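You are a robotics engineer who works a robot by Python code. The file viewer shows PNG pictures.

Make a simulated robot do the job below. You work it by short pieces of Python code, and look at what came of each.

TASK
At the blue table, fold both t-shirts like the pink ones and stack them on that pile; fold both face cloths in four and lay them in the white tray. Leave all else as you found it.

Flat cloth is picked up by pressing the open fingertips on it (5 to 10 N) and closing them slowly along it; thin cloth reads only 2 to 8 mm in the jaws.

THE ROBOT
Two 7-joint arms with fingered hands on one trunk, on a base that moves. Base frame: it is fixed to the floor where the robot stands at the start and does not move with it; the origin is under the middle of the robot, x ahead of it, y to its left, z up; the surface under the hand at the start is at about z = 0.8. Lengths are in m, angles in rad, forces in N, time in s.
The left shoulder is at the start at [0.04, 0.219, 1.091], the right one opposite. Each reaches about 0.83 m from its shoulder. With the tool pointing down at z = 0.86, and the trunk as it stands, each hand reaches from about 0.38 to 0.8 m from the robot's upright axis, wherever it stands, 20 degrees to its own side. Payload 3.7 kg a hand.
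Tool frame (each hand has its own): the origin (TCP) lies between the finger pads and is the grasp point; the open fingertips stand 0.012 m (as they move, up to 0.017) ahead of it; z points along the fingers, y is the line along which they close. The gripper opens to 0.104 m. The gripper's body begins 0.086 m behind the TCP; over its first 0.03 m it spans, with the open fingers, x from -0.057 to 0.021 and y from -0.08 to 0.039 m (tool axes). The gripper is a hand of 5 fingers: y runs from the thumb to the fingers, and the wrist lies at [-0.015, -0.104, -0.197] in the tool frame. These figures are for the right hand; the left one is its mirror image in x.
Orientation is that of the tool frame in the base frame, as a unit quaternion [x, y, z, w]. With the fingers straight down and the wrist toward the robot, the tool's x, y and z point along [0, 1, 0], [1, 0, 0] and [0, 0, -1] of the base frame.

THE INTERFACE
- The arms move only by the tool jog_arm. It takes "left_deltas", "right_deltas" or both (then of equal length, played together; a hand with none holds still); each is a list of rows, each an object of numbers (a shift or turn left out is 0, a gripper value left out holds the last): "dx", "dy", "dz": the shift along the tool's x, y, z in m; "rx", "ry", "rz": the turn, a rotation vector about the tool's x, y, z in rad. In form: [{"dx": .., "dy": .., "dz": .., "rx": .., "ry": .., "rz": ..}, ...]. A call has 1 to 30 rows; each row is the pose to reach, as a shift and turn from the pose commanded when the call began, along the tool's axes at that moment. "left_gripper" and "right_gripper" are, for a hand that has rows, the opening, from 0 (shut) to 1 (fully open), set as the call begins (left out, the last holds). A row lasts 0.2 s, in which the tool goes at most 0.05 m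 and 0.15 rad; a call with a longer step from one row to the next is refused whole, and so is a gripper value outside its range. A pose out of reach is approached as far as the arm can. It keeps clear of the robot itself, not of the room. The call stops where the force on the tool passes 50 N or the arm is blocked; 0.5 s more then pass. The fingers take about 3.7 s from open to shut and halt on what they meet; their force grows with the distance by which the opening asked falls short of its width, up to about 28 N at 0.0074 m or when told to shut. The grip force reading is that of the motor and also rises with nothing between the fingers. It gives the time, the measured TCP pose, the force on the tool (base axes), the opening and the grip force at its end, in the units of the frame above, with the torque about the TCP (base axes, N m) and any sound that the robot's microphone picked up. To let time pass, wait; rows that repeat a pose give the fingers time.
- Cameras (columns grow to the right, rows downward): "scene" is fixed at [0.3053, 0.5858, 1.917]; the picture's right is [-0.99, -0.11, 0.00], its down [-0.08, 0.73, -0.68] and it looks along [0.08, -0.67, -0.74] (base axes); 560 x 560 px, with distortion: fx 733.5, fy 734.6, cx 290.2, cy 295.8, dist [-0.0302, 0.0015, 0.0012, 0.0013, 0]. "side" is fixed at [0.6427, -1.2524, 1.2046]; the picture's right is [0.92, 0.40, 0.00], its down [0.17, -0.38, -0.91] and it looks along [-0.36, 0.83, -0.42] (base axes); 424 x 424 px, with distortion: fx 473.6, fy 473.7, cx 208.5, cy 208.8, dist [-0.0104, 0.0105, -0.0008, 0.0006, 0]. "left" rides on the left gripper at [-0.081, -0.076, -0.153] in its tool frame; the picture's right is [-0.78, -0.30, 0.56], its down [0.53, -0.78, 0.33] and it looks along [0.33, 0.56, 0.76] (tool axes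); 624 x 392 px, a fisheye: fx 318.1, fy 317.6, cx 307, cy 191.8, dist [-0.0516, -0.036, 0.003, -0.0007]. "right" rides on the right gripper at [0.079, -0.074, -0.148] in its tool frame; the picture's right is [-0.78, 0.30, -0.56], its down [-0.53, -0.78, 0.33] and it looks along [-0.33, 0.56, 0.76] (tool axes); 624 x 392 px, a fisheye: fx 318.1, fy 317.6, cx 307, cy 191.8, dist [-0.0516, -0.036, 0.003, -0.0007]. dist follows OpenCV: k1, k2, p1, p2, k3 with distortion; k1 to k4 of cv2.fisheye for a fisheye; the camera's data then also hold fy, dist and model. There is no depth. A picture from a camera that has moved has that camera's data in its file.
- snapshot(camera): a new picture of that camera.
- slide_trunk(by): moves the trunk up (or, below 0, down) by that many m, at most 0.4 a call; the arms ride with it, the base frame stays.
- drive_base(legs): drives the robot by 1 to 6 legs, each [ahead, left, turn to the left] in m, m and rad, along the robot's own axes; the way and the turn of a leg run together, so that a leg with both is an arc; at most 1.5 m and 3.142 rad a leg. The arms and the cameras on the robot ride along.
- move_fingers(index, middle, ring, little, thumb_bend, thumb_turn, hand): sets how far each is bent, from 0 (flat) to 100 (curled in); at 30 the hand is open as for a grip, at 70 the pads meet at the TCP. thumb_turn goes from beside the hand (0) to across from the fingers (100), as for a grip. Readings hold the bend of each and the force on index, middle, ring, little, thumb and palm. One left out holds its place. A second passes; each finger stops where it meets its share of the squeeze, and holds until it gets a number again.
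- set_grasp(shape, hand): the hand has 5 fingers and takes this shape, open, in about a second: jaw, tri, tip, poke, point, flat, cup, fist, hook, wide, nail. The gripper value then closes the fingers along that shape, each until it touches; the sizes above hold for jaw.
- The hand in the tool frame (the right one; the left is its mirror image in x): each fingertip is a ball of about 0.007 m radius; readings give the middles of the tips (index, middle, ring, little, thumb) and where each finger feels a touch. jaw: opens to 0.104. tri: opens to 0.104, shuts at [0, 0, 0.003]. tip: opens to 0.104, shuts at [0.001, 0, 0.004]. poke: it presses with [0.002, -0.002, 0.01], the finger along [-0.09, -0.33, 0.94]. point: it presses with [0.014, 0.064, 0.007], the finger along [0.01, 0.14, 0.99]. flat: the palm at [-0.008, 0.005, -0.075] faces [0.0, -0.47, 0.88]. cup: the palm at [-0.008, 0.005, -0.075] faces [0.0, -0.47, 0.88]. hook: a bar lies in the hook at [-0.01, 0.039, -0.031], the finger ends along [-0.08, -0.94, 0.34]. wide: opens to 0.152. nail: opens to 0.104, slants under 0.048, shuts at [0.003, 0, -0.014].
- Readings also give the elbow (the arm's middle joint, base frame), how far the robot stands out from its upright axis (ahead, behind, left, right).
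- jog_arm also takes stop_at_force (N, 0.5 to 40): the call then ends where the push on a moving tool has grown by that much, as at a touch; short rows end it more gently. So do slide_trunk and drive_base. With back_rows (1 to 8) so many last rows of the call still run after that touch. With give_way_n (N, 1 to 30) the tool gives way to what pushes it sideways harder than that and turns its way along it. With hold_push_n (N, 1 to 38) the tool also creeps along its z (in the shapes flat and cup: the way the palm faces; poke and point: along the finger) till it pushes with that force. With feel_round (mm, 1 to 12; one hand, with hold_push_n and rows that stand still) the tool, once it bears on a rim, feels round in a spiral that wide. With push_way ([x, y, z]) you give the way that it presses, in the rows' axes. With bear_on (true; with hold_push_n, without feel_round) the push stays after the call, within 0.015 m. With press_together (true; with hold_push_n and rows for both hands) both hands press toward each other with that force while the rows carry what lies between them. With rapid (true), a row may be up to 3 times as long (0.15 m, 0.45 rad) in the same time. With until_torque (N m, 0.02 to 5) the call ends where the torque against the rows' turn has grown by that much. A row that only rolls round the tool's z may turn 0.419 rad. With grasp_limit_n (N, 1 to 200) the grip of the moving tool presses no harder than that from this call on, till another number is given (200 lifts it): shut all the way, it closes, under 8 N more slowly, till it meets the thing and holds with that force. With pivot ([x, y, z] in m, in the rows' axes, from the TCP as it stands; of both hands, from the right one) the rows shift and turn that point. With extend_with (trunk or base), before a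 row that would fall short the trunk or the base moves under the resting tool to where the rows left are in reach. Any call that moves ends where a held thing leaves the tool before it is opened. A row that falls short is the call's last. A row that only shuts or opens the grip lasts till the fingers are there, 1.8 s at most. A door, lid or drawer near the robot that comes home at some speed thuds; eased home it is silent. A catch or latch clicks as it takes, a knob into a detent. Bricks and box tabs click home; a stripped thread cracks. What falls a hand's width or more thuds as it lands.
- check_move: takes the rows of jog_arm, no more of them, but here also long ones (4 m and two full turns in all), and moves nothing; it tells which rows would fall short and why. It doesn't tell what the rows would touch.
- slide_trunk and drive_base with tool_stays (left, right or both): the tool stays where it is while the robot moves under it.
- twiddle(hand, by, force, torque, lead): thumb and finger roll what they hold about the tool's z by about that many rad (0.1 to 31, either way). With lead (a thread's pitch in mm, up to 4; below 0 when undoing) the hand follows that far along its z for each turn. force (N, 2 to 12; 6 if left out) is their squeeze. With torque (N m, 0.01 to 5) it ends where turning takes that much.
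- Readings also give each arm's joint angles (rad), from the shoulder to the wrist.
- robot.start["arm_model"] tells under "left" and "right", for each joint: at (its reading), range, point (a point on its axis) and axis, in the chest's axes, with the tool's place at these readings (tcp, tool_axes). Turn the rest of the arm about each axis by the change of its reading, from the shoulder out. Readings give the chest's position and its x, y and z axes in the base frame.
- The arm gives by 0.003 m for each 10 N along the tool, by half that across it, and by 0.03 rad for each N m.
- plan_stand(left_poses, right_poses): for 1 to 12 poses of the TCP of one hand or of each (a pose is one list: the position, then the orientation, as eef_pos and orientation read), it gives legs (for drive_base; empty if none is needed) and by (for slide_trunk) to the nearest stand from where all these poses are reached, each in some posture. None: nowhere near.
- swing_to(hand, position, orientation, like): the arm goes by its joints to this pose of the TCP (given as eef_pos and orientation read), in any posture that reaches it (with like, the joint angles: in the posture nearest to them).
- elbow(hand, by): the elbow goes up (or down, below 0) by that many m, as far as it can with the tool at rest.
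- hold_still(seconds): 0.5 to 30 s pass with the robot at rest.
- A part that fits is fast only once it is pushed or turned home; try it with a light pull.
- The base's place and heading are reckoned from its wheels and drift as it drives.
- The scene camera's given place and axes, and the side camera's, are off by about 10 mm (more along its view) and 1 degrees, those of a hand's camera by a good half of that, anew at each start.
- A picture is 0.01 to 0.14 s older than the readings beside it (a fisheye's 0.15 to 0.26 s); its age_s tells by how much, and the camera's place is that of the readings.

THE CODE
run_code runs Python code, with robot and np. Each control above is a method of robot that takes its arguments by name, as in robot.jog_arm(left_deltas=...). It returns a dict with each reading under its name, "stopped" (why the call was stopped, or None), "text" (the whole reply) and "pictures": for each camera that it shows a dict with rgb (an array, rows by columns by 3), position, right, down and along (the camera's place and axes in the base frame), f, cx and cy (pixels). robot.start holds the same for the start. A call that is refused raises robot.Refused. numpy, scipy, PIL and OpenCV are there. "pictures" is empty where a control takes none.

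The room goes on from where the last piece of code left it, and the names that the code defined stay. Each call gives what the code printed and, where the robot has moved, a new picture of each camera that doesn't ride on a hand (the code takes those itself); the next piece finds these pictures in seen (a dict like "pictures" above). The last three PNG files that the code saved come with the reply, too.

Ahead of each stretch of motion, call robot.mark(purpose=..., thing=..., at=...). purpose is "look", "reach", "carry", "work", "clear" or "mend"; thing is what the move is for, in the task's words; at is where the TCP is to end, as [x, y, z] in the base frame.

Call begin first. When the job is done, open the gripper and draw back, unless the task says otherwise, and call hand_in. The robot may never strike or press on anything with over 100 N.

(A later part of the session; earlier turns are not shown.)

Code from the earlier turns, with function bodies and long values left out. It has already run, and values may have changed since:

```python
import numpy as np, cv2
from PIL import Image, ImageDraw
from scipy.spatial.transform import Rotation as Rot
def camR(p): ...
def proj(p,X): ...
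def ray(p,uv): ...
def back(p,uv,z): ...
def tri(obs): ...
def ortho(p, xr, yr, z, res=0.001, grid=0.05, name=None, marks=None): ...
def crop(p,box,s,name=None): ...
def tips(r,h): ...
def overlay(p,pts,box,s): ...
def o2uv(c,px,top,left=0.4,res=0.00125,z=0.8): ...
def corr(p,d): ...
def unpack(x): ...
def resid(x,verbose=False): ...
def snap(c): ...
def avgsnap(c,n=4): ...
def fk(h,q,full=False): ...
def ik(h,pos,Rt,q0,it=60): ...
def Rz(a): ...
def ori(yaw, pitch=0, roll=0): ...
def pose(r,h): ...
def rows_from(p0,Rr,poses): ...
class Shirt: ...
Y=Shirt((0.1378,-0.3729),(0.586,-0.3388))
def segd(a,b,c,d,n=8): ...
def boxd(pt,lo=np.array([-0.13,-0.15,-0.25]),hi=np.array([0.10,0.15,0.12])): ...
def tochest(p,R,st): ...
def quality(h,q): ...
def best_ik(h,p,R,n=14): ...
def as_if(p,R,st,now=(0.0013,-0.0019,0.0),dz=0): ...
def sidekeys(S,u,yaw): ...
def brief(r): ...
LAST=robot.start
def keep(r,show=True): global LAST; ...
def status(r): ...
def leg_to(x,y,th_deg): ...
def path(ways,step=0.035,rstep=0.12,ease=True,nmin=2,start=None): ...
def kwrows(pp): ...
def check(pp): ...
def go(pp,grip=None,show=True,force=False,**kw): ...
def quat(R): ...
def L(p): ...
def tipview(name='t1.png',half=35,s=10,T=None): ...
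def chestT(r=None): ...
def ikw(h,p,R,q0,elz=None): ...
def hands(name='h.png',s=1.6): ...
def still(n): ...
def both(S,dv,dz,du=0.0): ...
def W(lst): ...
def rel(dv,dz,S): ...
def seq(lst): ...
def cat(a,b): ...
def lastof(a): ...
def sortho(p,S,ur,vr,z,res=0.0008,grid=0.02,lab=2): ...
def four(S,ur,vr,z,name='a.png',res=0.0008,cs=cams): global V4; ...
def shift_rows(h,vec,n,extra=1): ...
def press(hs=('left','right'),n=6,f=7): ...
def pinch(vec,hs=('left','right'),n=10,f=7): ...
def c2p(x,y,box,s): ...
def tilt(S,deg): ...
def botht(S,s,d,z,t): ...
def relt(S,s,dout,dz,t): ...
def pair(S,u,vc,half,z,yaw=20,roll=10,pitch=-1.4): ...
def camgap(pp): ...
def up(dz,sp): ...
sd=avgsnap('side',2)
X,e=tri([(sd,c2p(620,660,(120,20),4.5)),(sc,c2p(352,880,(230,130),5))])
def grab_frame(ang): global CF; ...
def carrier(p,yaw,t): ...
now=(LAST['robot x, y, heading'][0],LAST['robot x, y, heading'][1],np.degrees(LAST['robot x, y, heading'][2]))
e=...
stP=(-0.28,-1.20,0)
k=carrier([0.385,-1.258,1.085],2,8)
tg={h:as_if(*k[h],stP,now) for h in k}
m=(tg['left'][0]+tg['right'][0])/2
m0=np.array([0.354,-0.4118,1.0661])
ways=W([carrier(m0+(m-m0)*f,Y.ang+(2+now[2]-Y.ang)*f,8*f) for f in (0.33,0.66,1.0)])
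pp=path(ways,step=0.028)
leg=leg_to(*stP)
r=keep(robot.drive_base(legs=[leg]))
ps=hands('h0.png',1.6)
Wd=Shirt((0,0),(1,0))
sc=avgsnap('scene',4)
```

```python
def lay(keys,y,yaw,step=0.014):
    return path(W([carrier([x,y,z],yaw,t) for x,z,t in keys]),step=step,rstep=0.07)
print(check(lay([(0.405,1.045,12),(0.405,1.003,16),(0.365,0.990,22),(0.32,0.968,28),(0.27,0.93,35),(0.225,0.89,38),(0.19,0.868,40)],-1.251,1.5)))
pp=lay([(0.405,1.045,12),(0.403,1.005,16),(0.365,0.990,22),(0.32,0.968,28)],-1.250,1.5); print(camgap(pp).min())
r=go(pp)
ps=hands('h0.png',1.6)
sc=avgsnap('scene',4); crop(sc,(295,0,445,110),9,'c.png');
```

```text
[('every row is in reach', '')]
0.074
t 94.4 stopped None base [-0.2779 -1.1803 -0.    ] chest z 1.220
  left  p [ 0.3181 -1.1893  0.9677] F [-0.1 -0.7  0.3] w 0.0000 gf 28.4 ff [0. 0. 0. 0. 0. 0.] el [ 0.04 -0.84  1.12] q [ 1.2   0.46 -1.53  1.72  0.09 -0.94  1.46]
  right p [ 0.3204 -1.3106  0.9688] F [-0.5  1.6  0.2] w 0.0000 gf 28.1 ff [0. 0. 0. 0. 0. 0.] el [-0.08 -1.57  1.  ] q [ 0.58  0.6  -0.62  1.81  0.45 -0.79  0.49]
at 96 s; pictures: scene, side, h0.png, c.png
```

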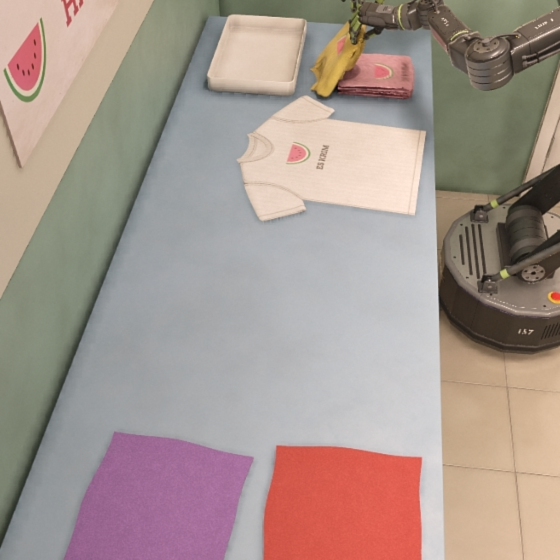

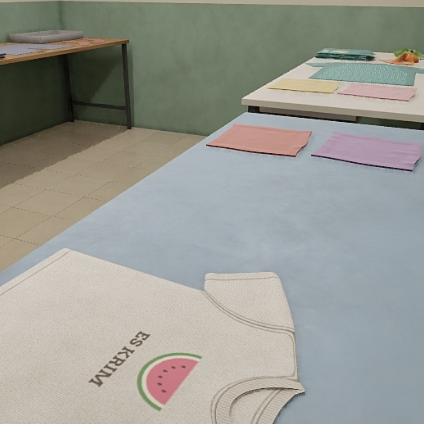

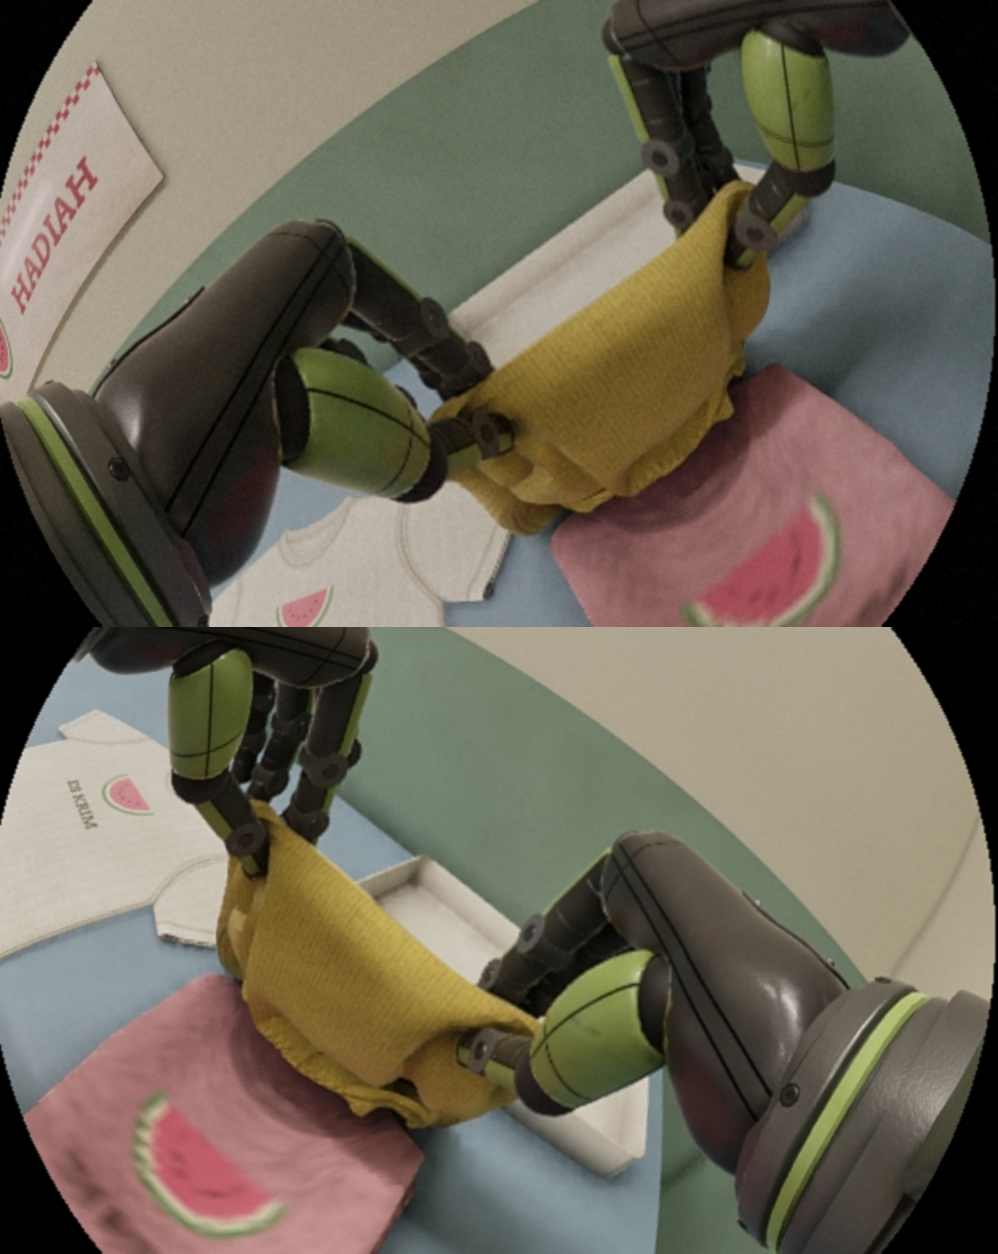

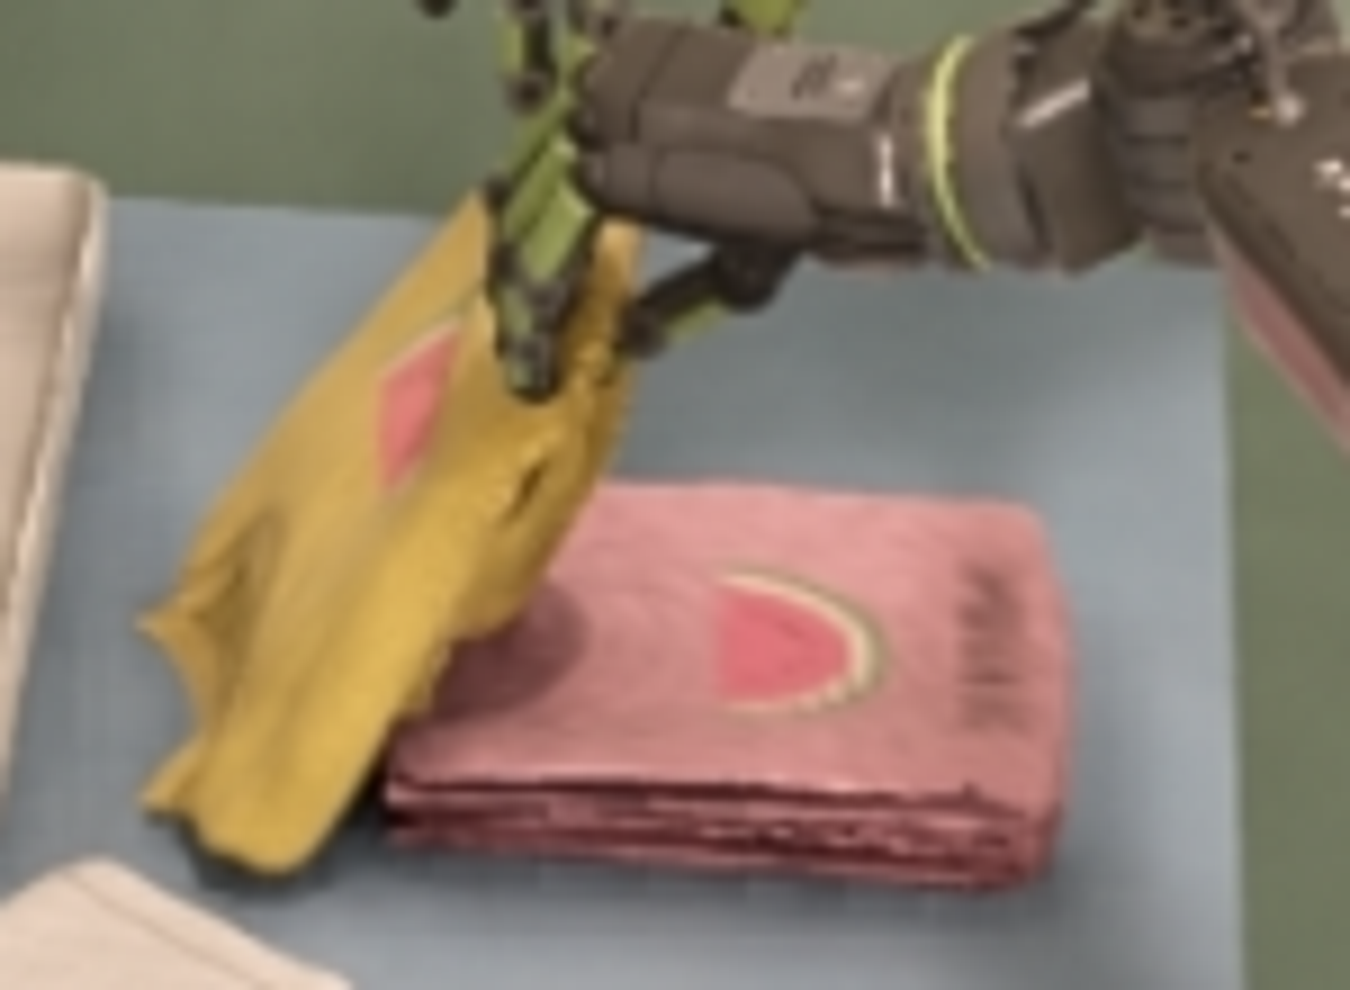

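```python
ps=[avgsnap(c,5) for c in ['left','right']]
a=crop(ps[0],(280,200,500,360),6); b=crop(ps[1],(110,180,330,340),6)
Image.fromarray(a).save('a.png'); Image.fromarray(b).save('b.png')
```

```text
at 96 s; pictures: a.png, b.png
```

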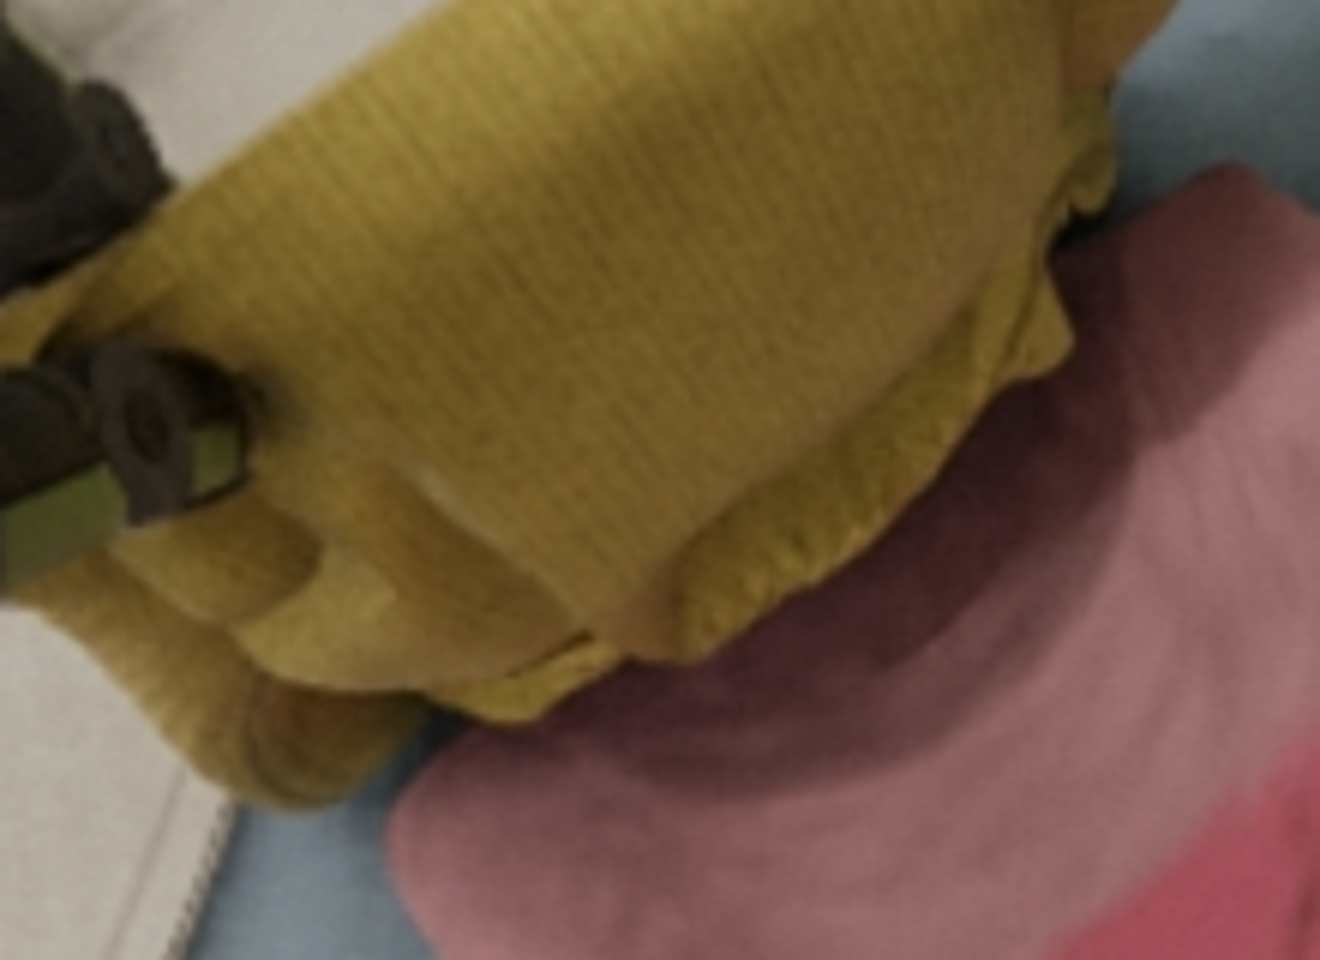

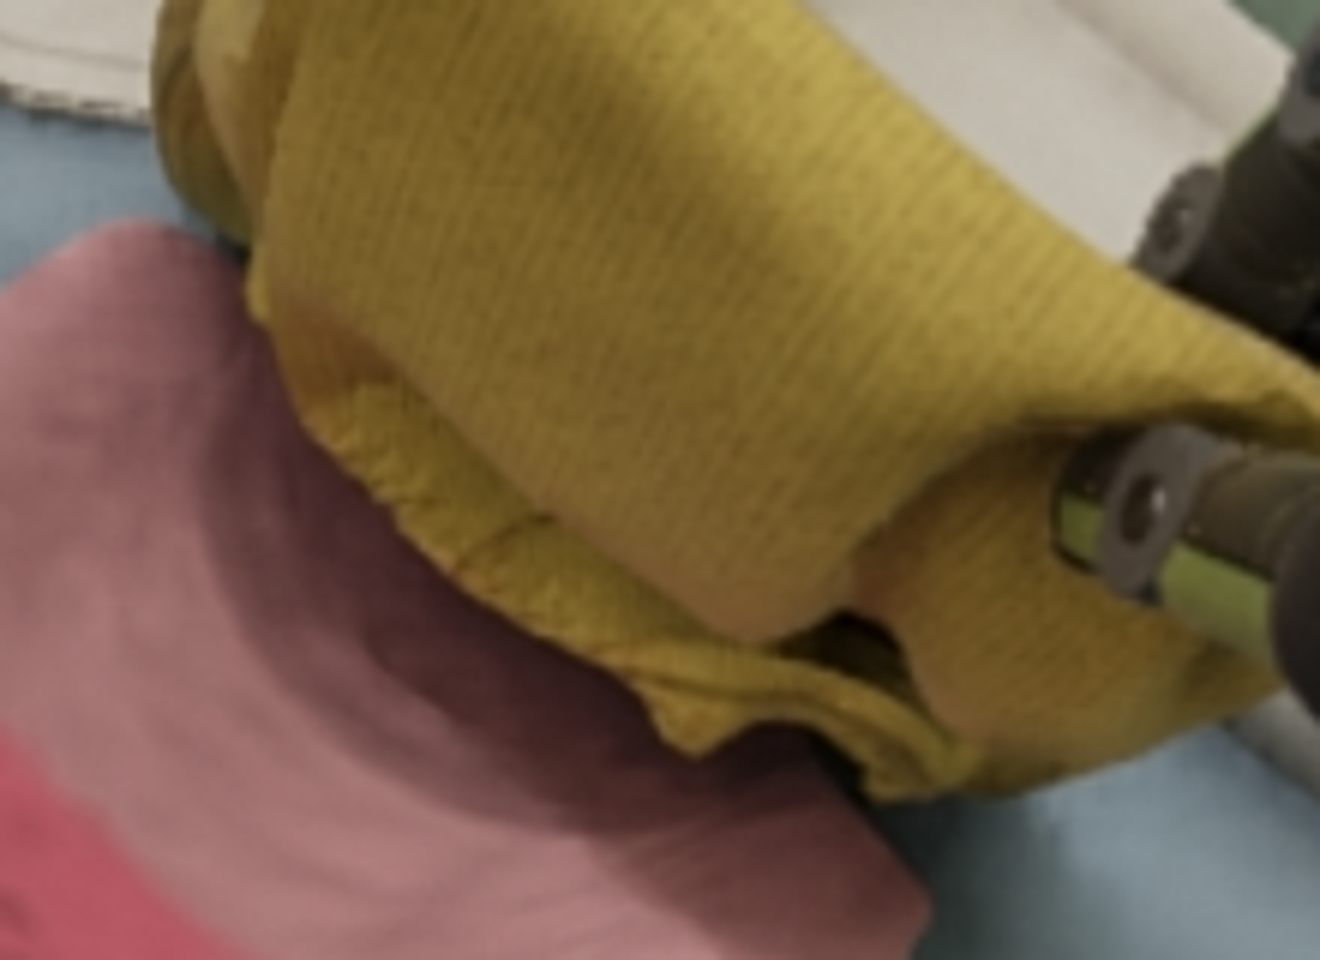

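```python
pp=lay([(0.29,0.969,30),(0.252,0.962,33)],-1.251,1.5,step=0.012)
r=go(pp)
ps=hands('h0.png',1.6)
sc=avgsnap('scene',4); crop(sc,(295,0,445,110),9,'c.png');
```

```text
t 97.4 stopped None base [-0.2779 -1.1803 -0.    ] chest z 1.220
  left  p [ 0.2517 -1.1899  0.9611] F [-0.1 -1.   0. ] w 0.0000 gf 28.3 ff [0.  0.1 0.1 0.  0.  0. ] el [ 0.02 -0.82  1.09] q [ 1.09  0.51 -1.56  1.96 -0.15 -1.14  1.53]
  right p [ 0.2538 -1.3118  0.9626] F [-0.3  1.6  0. ] w 0.0000 gf 28.3 ff [0. 0. 0. 0. 0. 0.] el [-0.14 -1.59  0.98] q [ 0.33  0.66 -0.55  2.07  0.22 -0.76  0.6 ]
at 101 s; pictures: scene, side, h0.png, c.png
```

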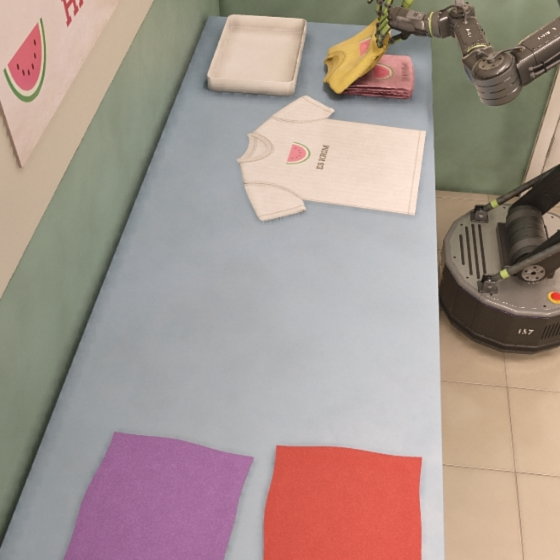

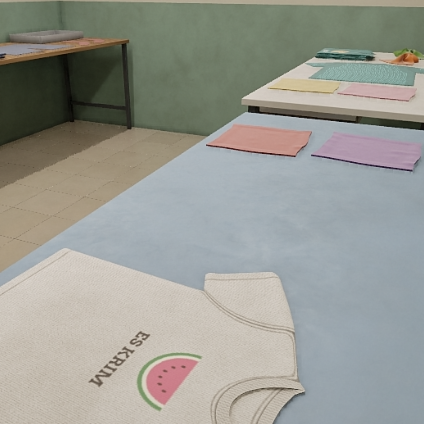

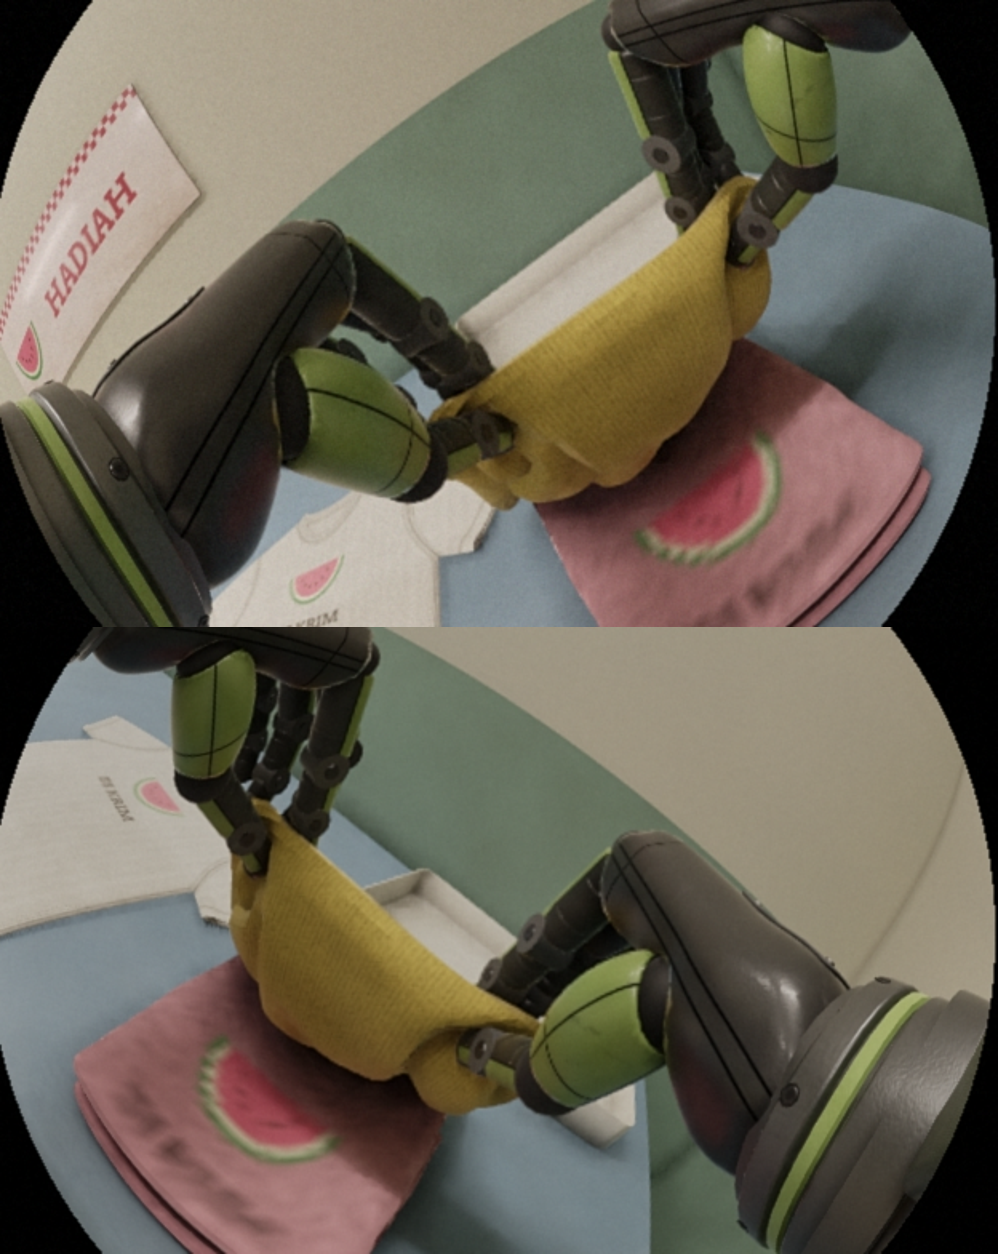

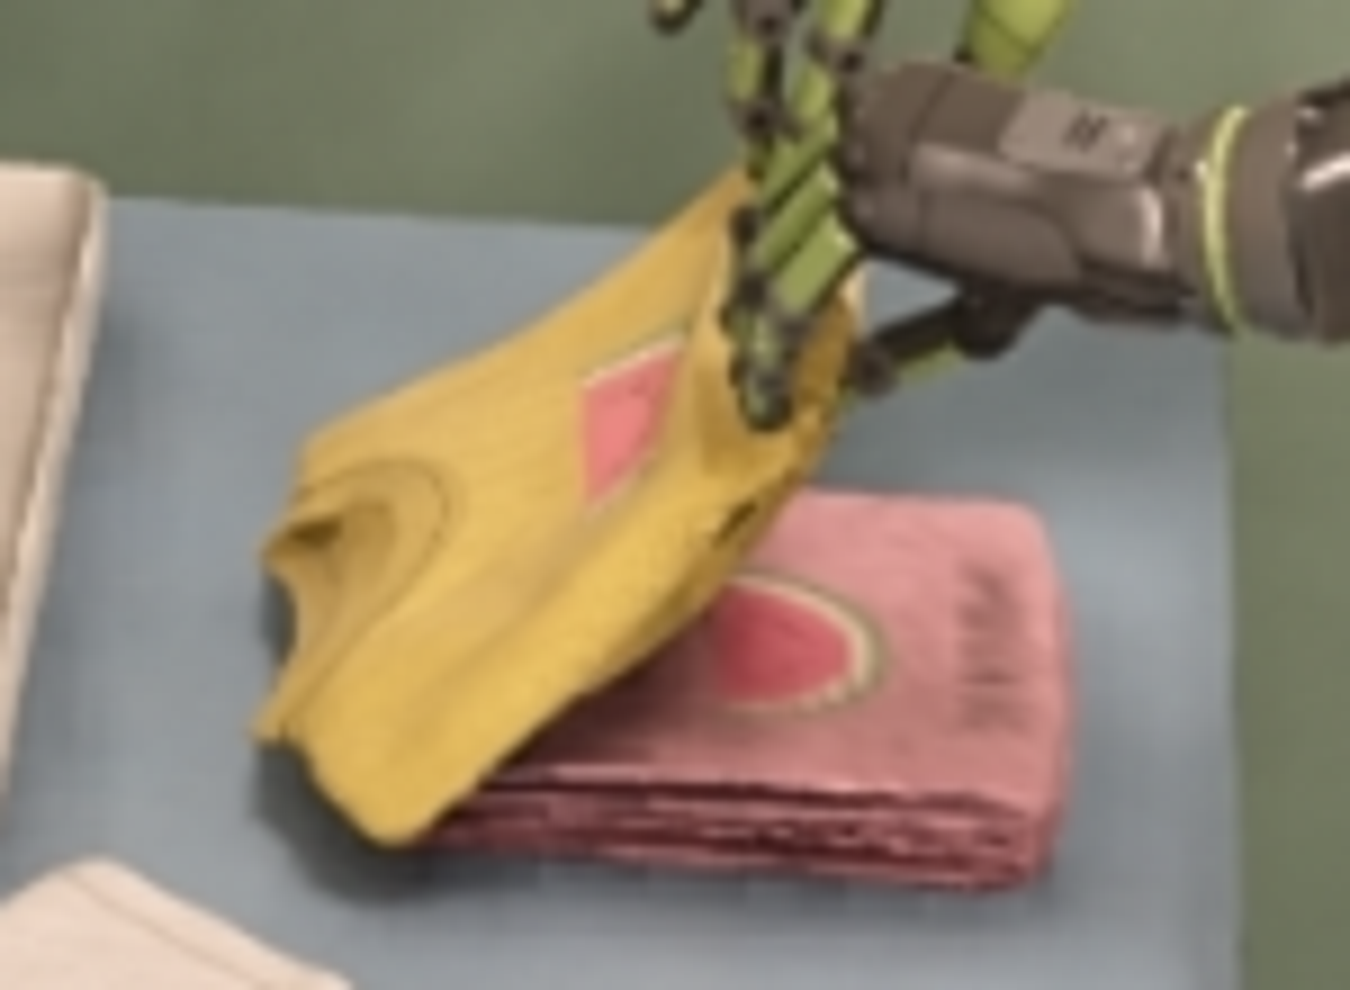

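```python
pp=lay([(0.222,0.93,36),(0.198,0.895,39),(0.188,0.868,40)],-1.254,0.5,step=0.012)
r=go(pp)
ps=hands('h0.png',1.6)
sc=avgsnap('scene',4); crop(sc,(295,0,445,110),9,'c.png')
ortho(sc,(0.08,0.48),(-1.45,-1.05),0.853,res=0.0005,grid=0.05,name='b.png');
```

```text
t 103.3 stopped None base [-0.2779 -1.1803 -0.    ] chest z 1.219
  left  p [ 0.1869 -1.1939  0.868 ] F [ 0.  -0.5  0.9] w 0.0000 gf 28.2 ff [0.  0.  0.1 0.1 0.1 0. ] el [-0.03 -0.83  1.02] q [ 0.83  0.5  -1.72  1.9  -0.66 -1.18  1.74]
  right p [ 0.1875 -1.3144  0.8679] F [-0.3  1.4  1.9] w 0.0000 gf 28.0 ff [0.  0.1 0.  0.  0.  0. ] el [-0.26 -1.55  0.94] q [-0.14  0.52 -0.41  2.02 -0.21 -0.36  0.64]
at 104 s; pictures: scene, side, h0.png, c.png, b.png
```

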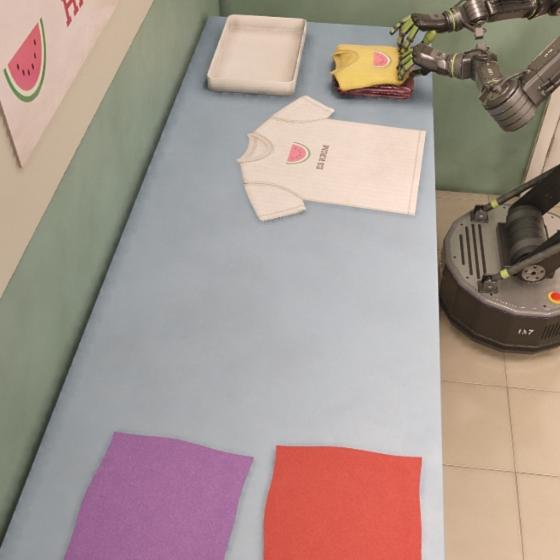

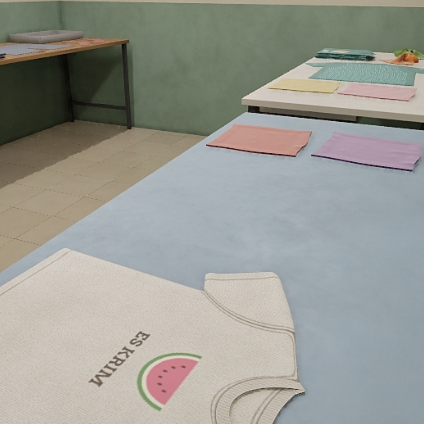

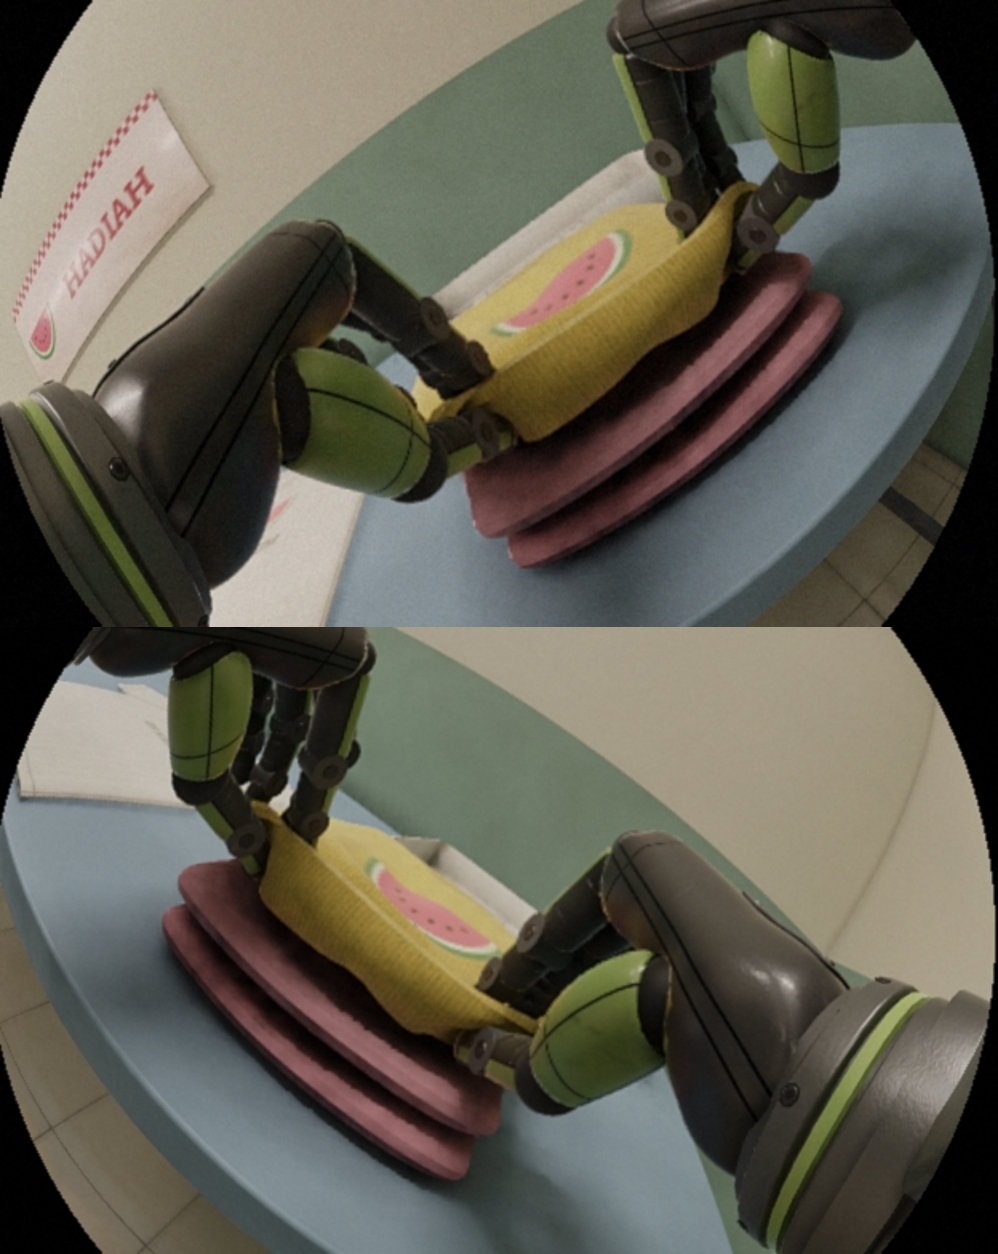

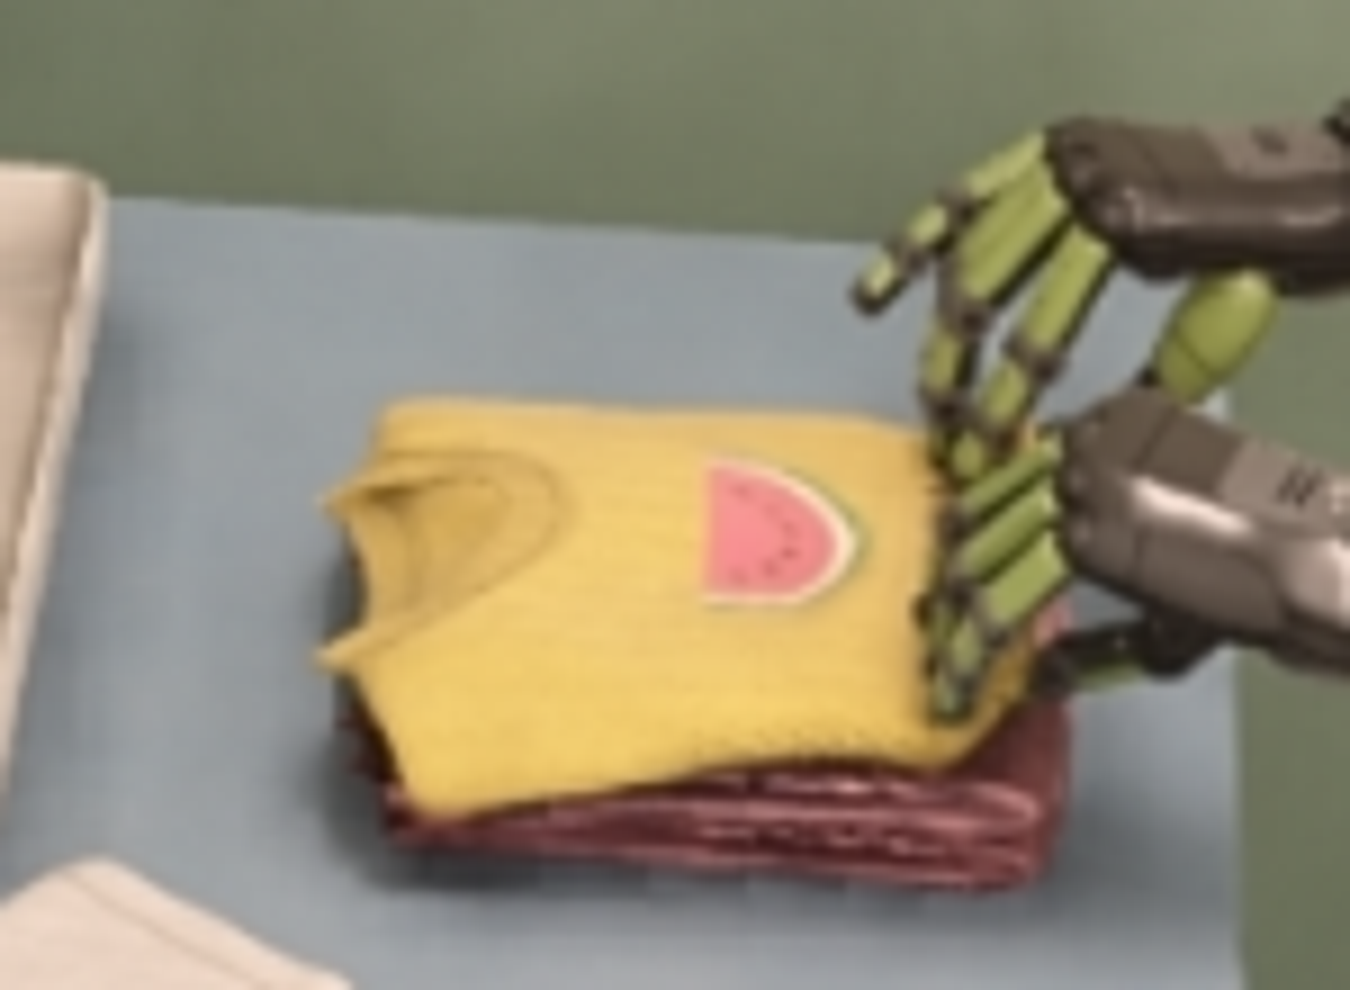

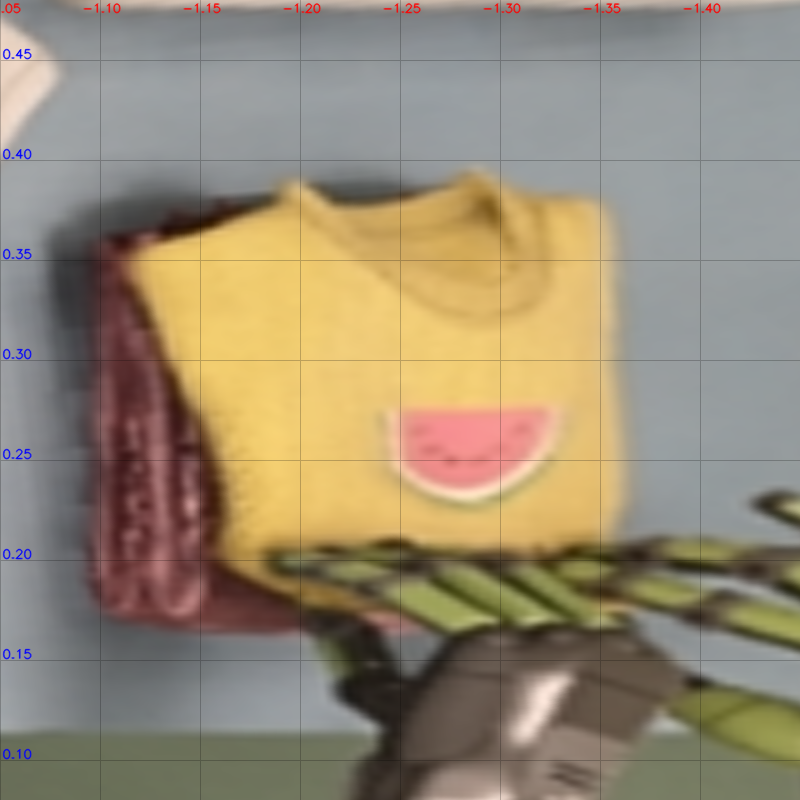

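```python
robot.mark(purpose='clear',thing='yellow t-shirt',at=[0.17,-1.33,0.97])
def spread(k,d): return {h:(k[h][0]+[0,d if h=='left' else -d,0],k[h][1]) for h in k}
a=W([carrier([0.187-dx,-1.254,0.868+dz],0.5,40) for dx,dz in [(0.004,0),(0.007,0.001),(0.009,0.003),(0.011,0.005),(0.014,0.007),(0.019,0.009),(0.026,0.011),(0.034,0.014)]])
b=path(W([spread(carrier([0.145,-1.254,0.915],0.5,34),0.004),spread(carrier([0.18,-1.245,0.985],0.5,15),0.012)]),step=0.02,rstep=0.09,start=lastof(a))
pp=cat(a,b); print(camgap(pp).min(),len(pp['left']))
r=go(pp,grip={'left':0.55,'right':0.55})
ps=hands('h0.png',1.6)
sc=avgsnap('scene',4); crop(sc,(295,0,445,110),9,'c.png')
four(Wd,(0.10,0.46),(-1.42,-1.08),0.858,cs=['left','right'],res=0.0005)
```

```text
0.075 15
t 107.6 stopped None base [-0.2779 -1.1803 -0.    ] chest z 1.220
  left  p [ 0.1801 -1.1727  0.9836] F [-0.2  0.1 -0.4] w 0.0574 gf 0.1 ff [0.  0.1 0.  0.1 0.  0. ] el [ 0.01 -0.8   1.11] q [ 1.13  0.6  -1.41  2.19  0.34 -1.31  1.4 ]
  right p [ 0.1798 -1.3168  0.985 ] F [-0.5  0.5 -0.1] w 0.0581 gf 0.1 ff [0.  0.1 0.1 0.  0.  0.1] el [-0.13 -1.6   1.  ] q [ 0.38  0.71 -0.47  2.3   0.52 -1.25  0.65]
at 108 s; pictures: scene, side, h0.png, c.png, a.png
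```

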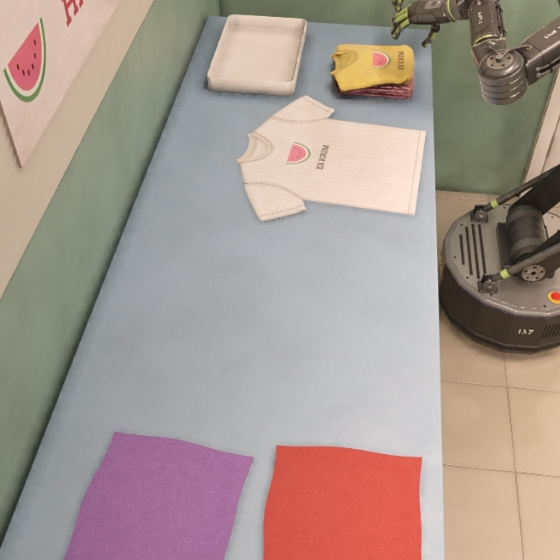

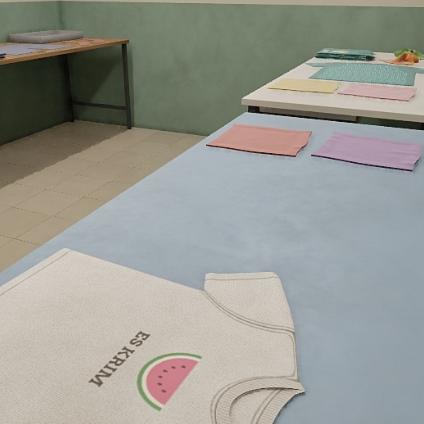

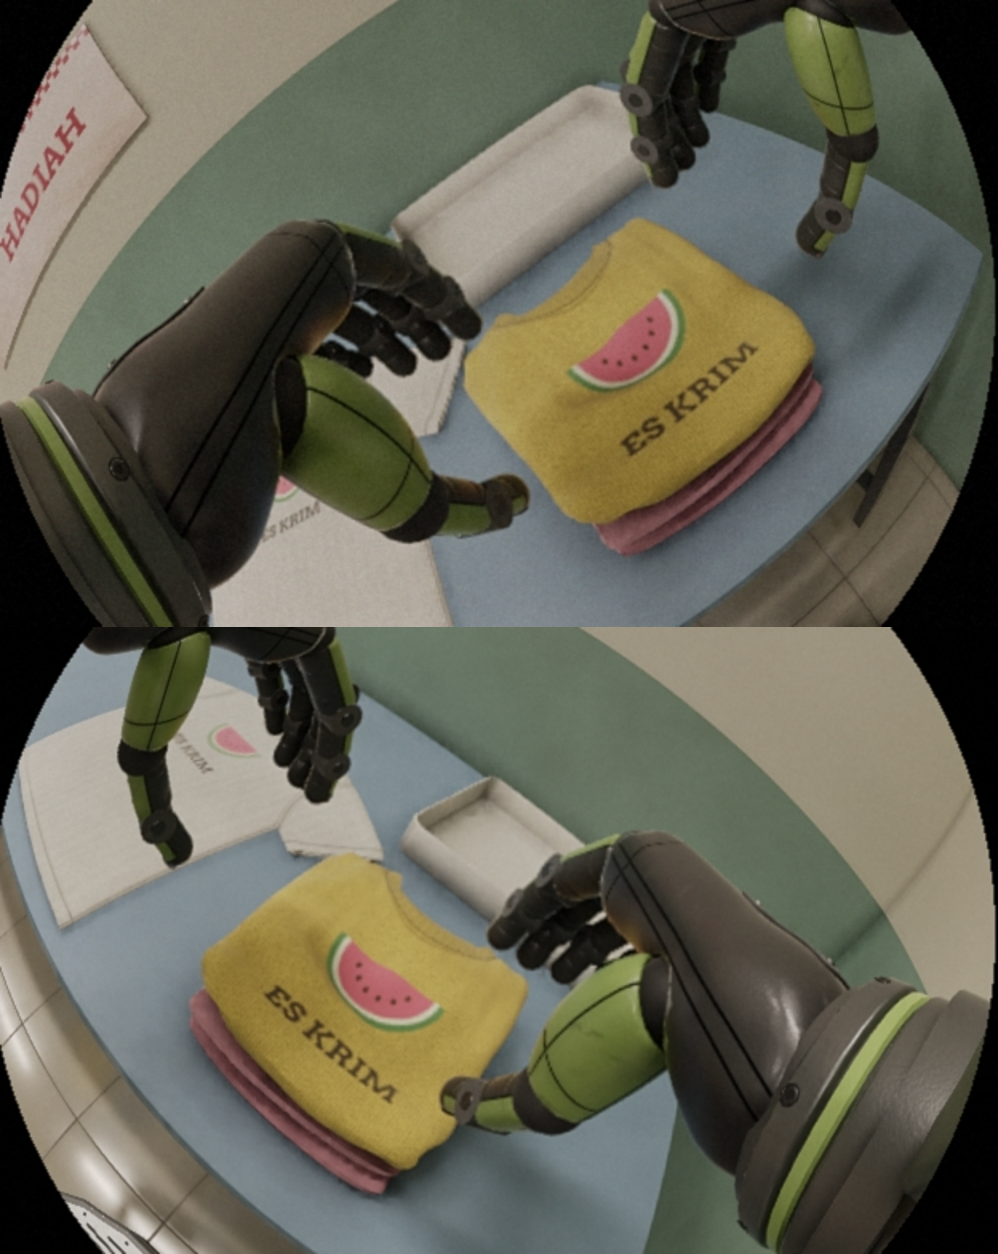

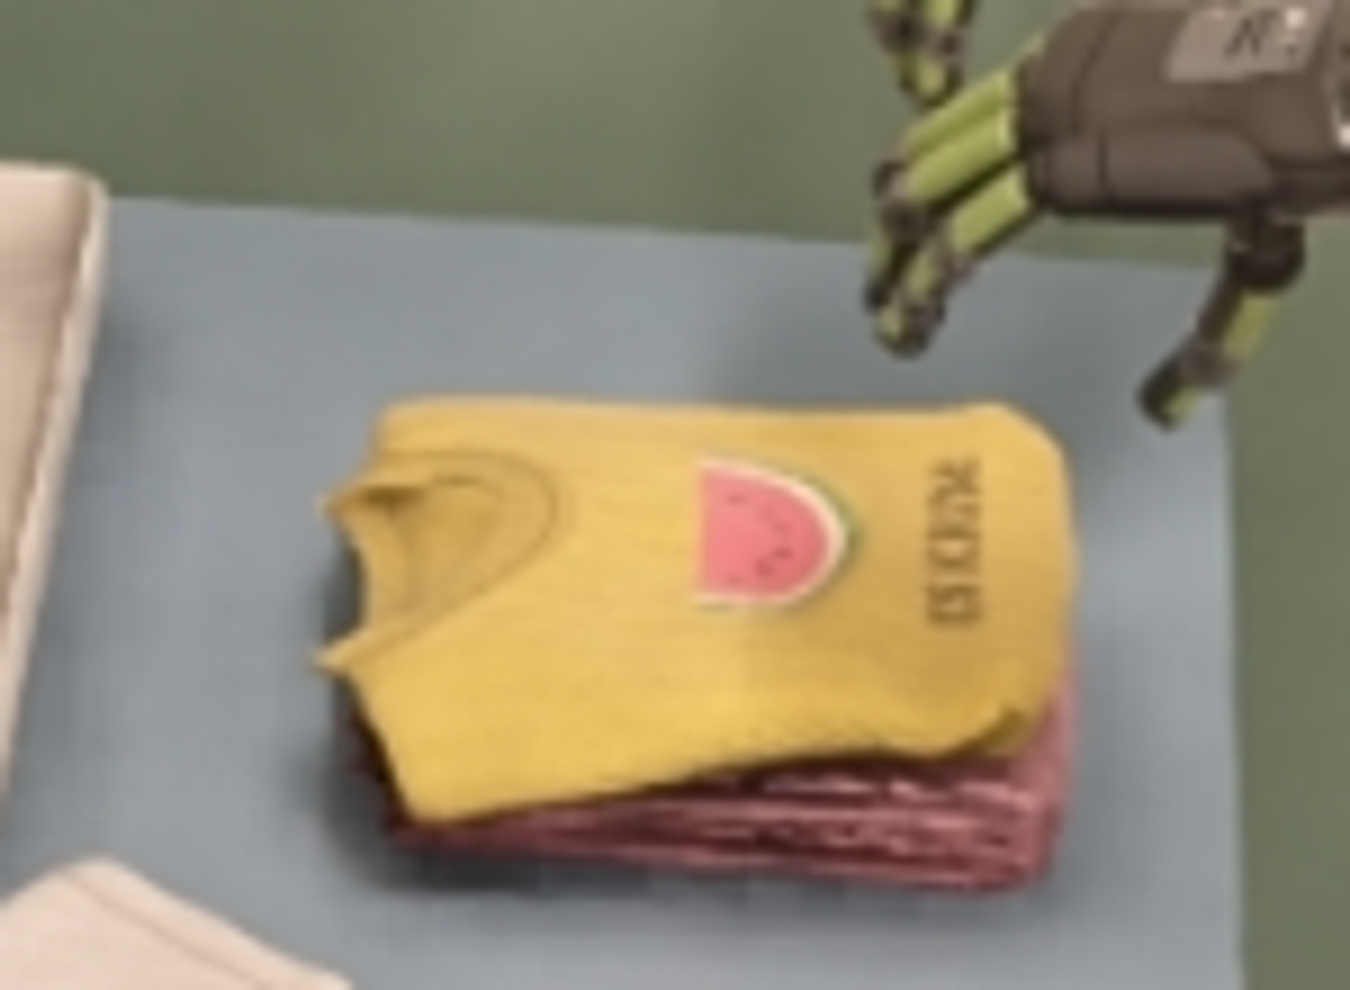

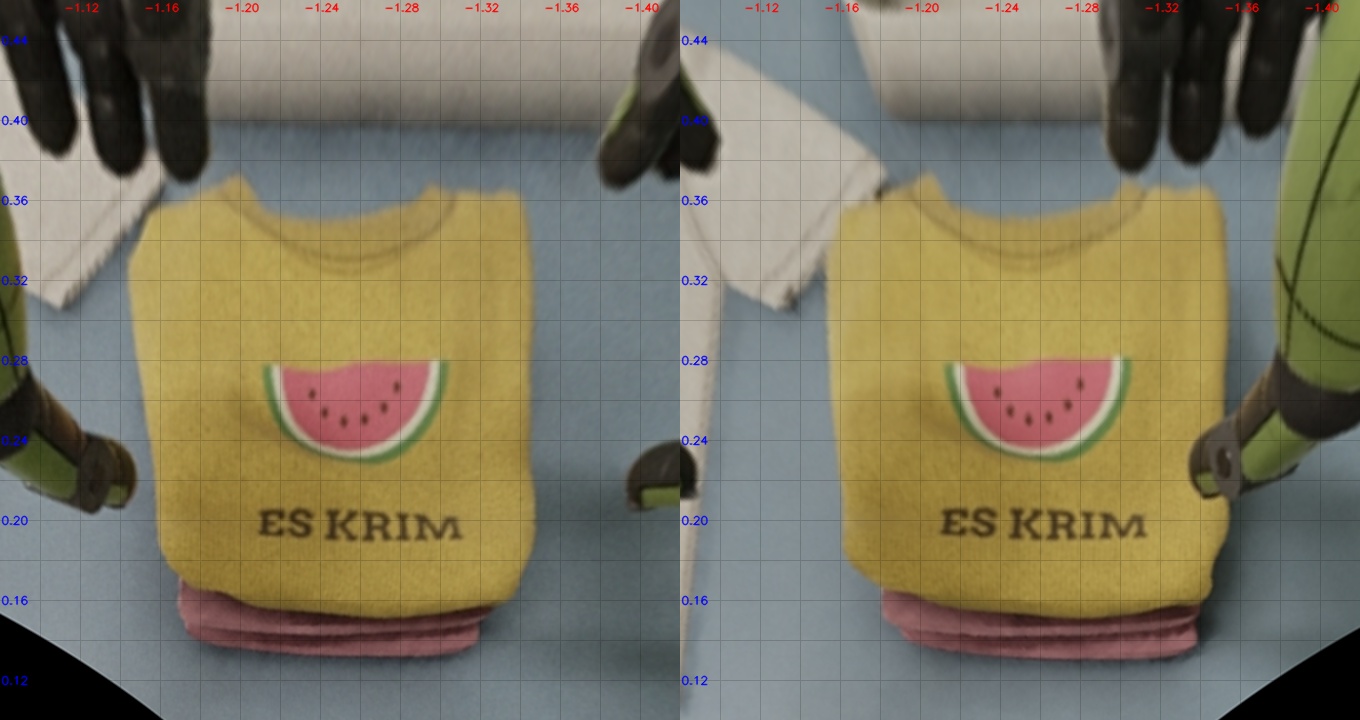

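```python
Lc,Rc=V4['left'],V4['right']
def op(cam,px,z=0.858):  # from the ortho picture to pixels
    x=0.46-px[1]*0.0005; y=-1.08-(px[0]%680)*0.0005
    return proj(cam,np.array([x,y,z]))
B=(295,0)
pts_={'melonL':((263,365),(946,364),(697,607)),'melonR':((448,361),(1131,358),(697,455)),'melonB':((356,461),(1040,460),(863,535)),
'collarL':((239,175),(929,172),(318,660)),'collarR':((432,184),(1128,178),(320,502)),'neck':((350,274),(1030,270),(575,505)),'shoulderL':((135,240),(830,235),(425,822)),'shoulderR':((517,191),(1208,188),(392,402))}
scs=dict(sc); scs['position']=sc['position']+np.array([-0.008,0.0,0])
for k,(a,b,c) in pts_.items():
    X,e=tri([(Lc,op(Lc,a)),(Rc,op(Rc,b))]); X2,e2=tri([(Lc,op(Lc,a)),(Rc,op(Rc,b)),(scs,c2p(*c,B,9))]); print(k,X,X2,np.round(e2,1))
a=crop(Lc,(270,120,530,360),4); b=crop(Rc,(100,125,360,365),4); Image.fromarray(np.hstack([a,b])).save('a.png')
```

```text
melonL [ 0.2825 -1.2115  0.8528] [ 0.2693 -1.2137  0.8676] [2.4 2.  0.3]
melonR [ 0.2843 -1.3058  0.8536] [ 0.2726 -1.3033  0.867 ] [2.4 1.7 0.4]
melonB [ 0.2342 -1.2593  0.8518] [ 0.2212 -1.2587  0.8696] [3.3 2.9 0.4]
collarL [ 0.395  -1.199   0.8409] [ 0.3824 -1.2006  0.8503] [0.8 1.2 0.4]
collarR [ 0.4002 -1.3049  0.8336] [ 0.3889 -1.3033  0.8429] [1.3 0.9 0.2]
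neck [ 0.325  -1.2551  0.8571] [ 0.3081 -1.2552  0.8737] [3.  1.9 0.7]
shoulderL [ 0.3718 -1.1415  0.8314] [ 0.3522 -1.1443  0.8414] [3.4 5.2 4.4]
shoulderR [ 0.3856 -1.3471  0.8416] [ 0.3694 -1.3429  0.8556] [2.  1.2 0.6]
at 108 s; pictures: none, as the robot has not moved
```

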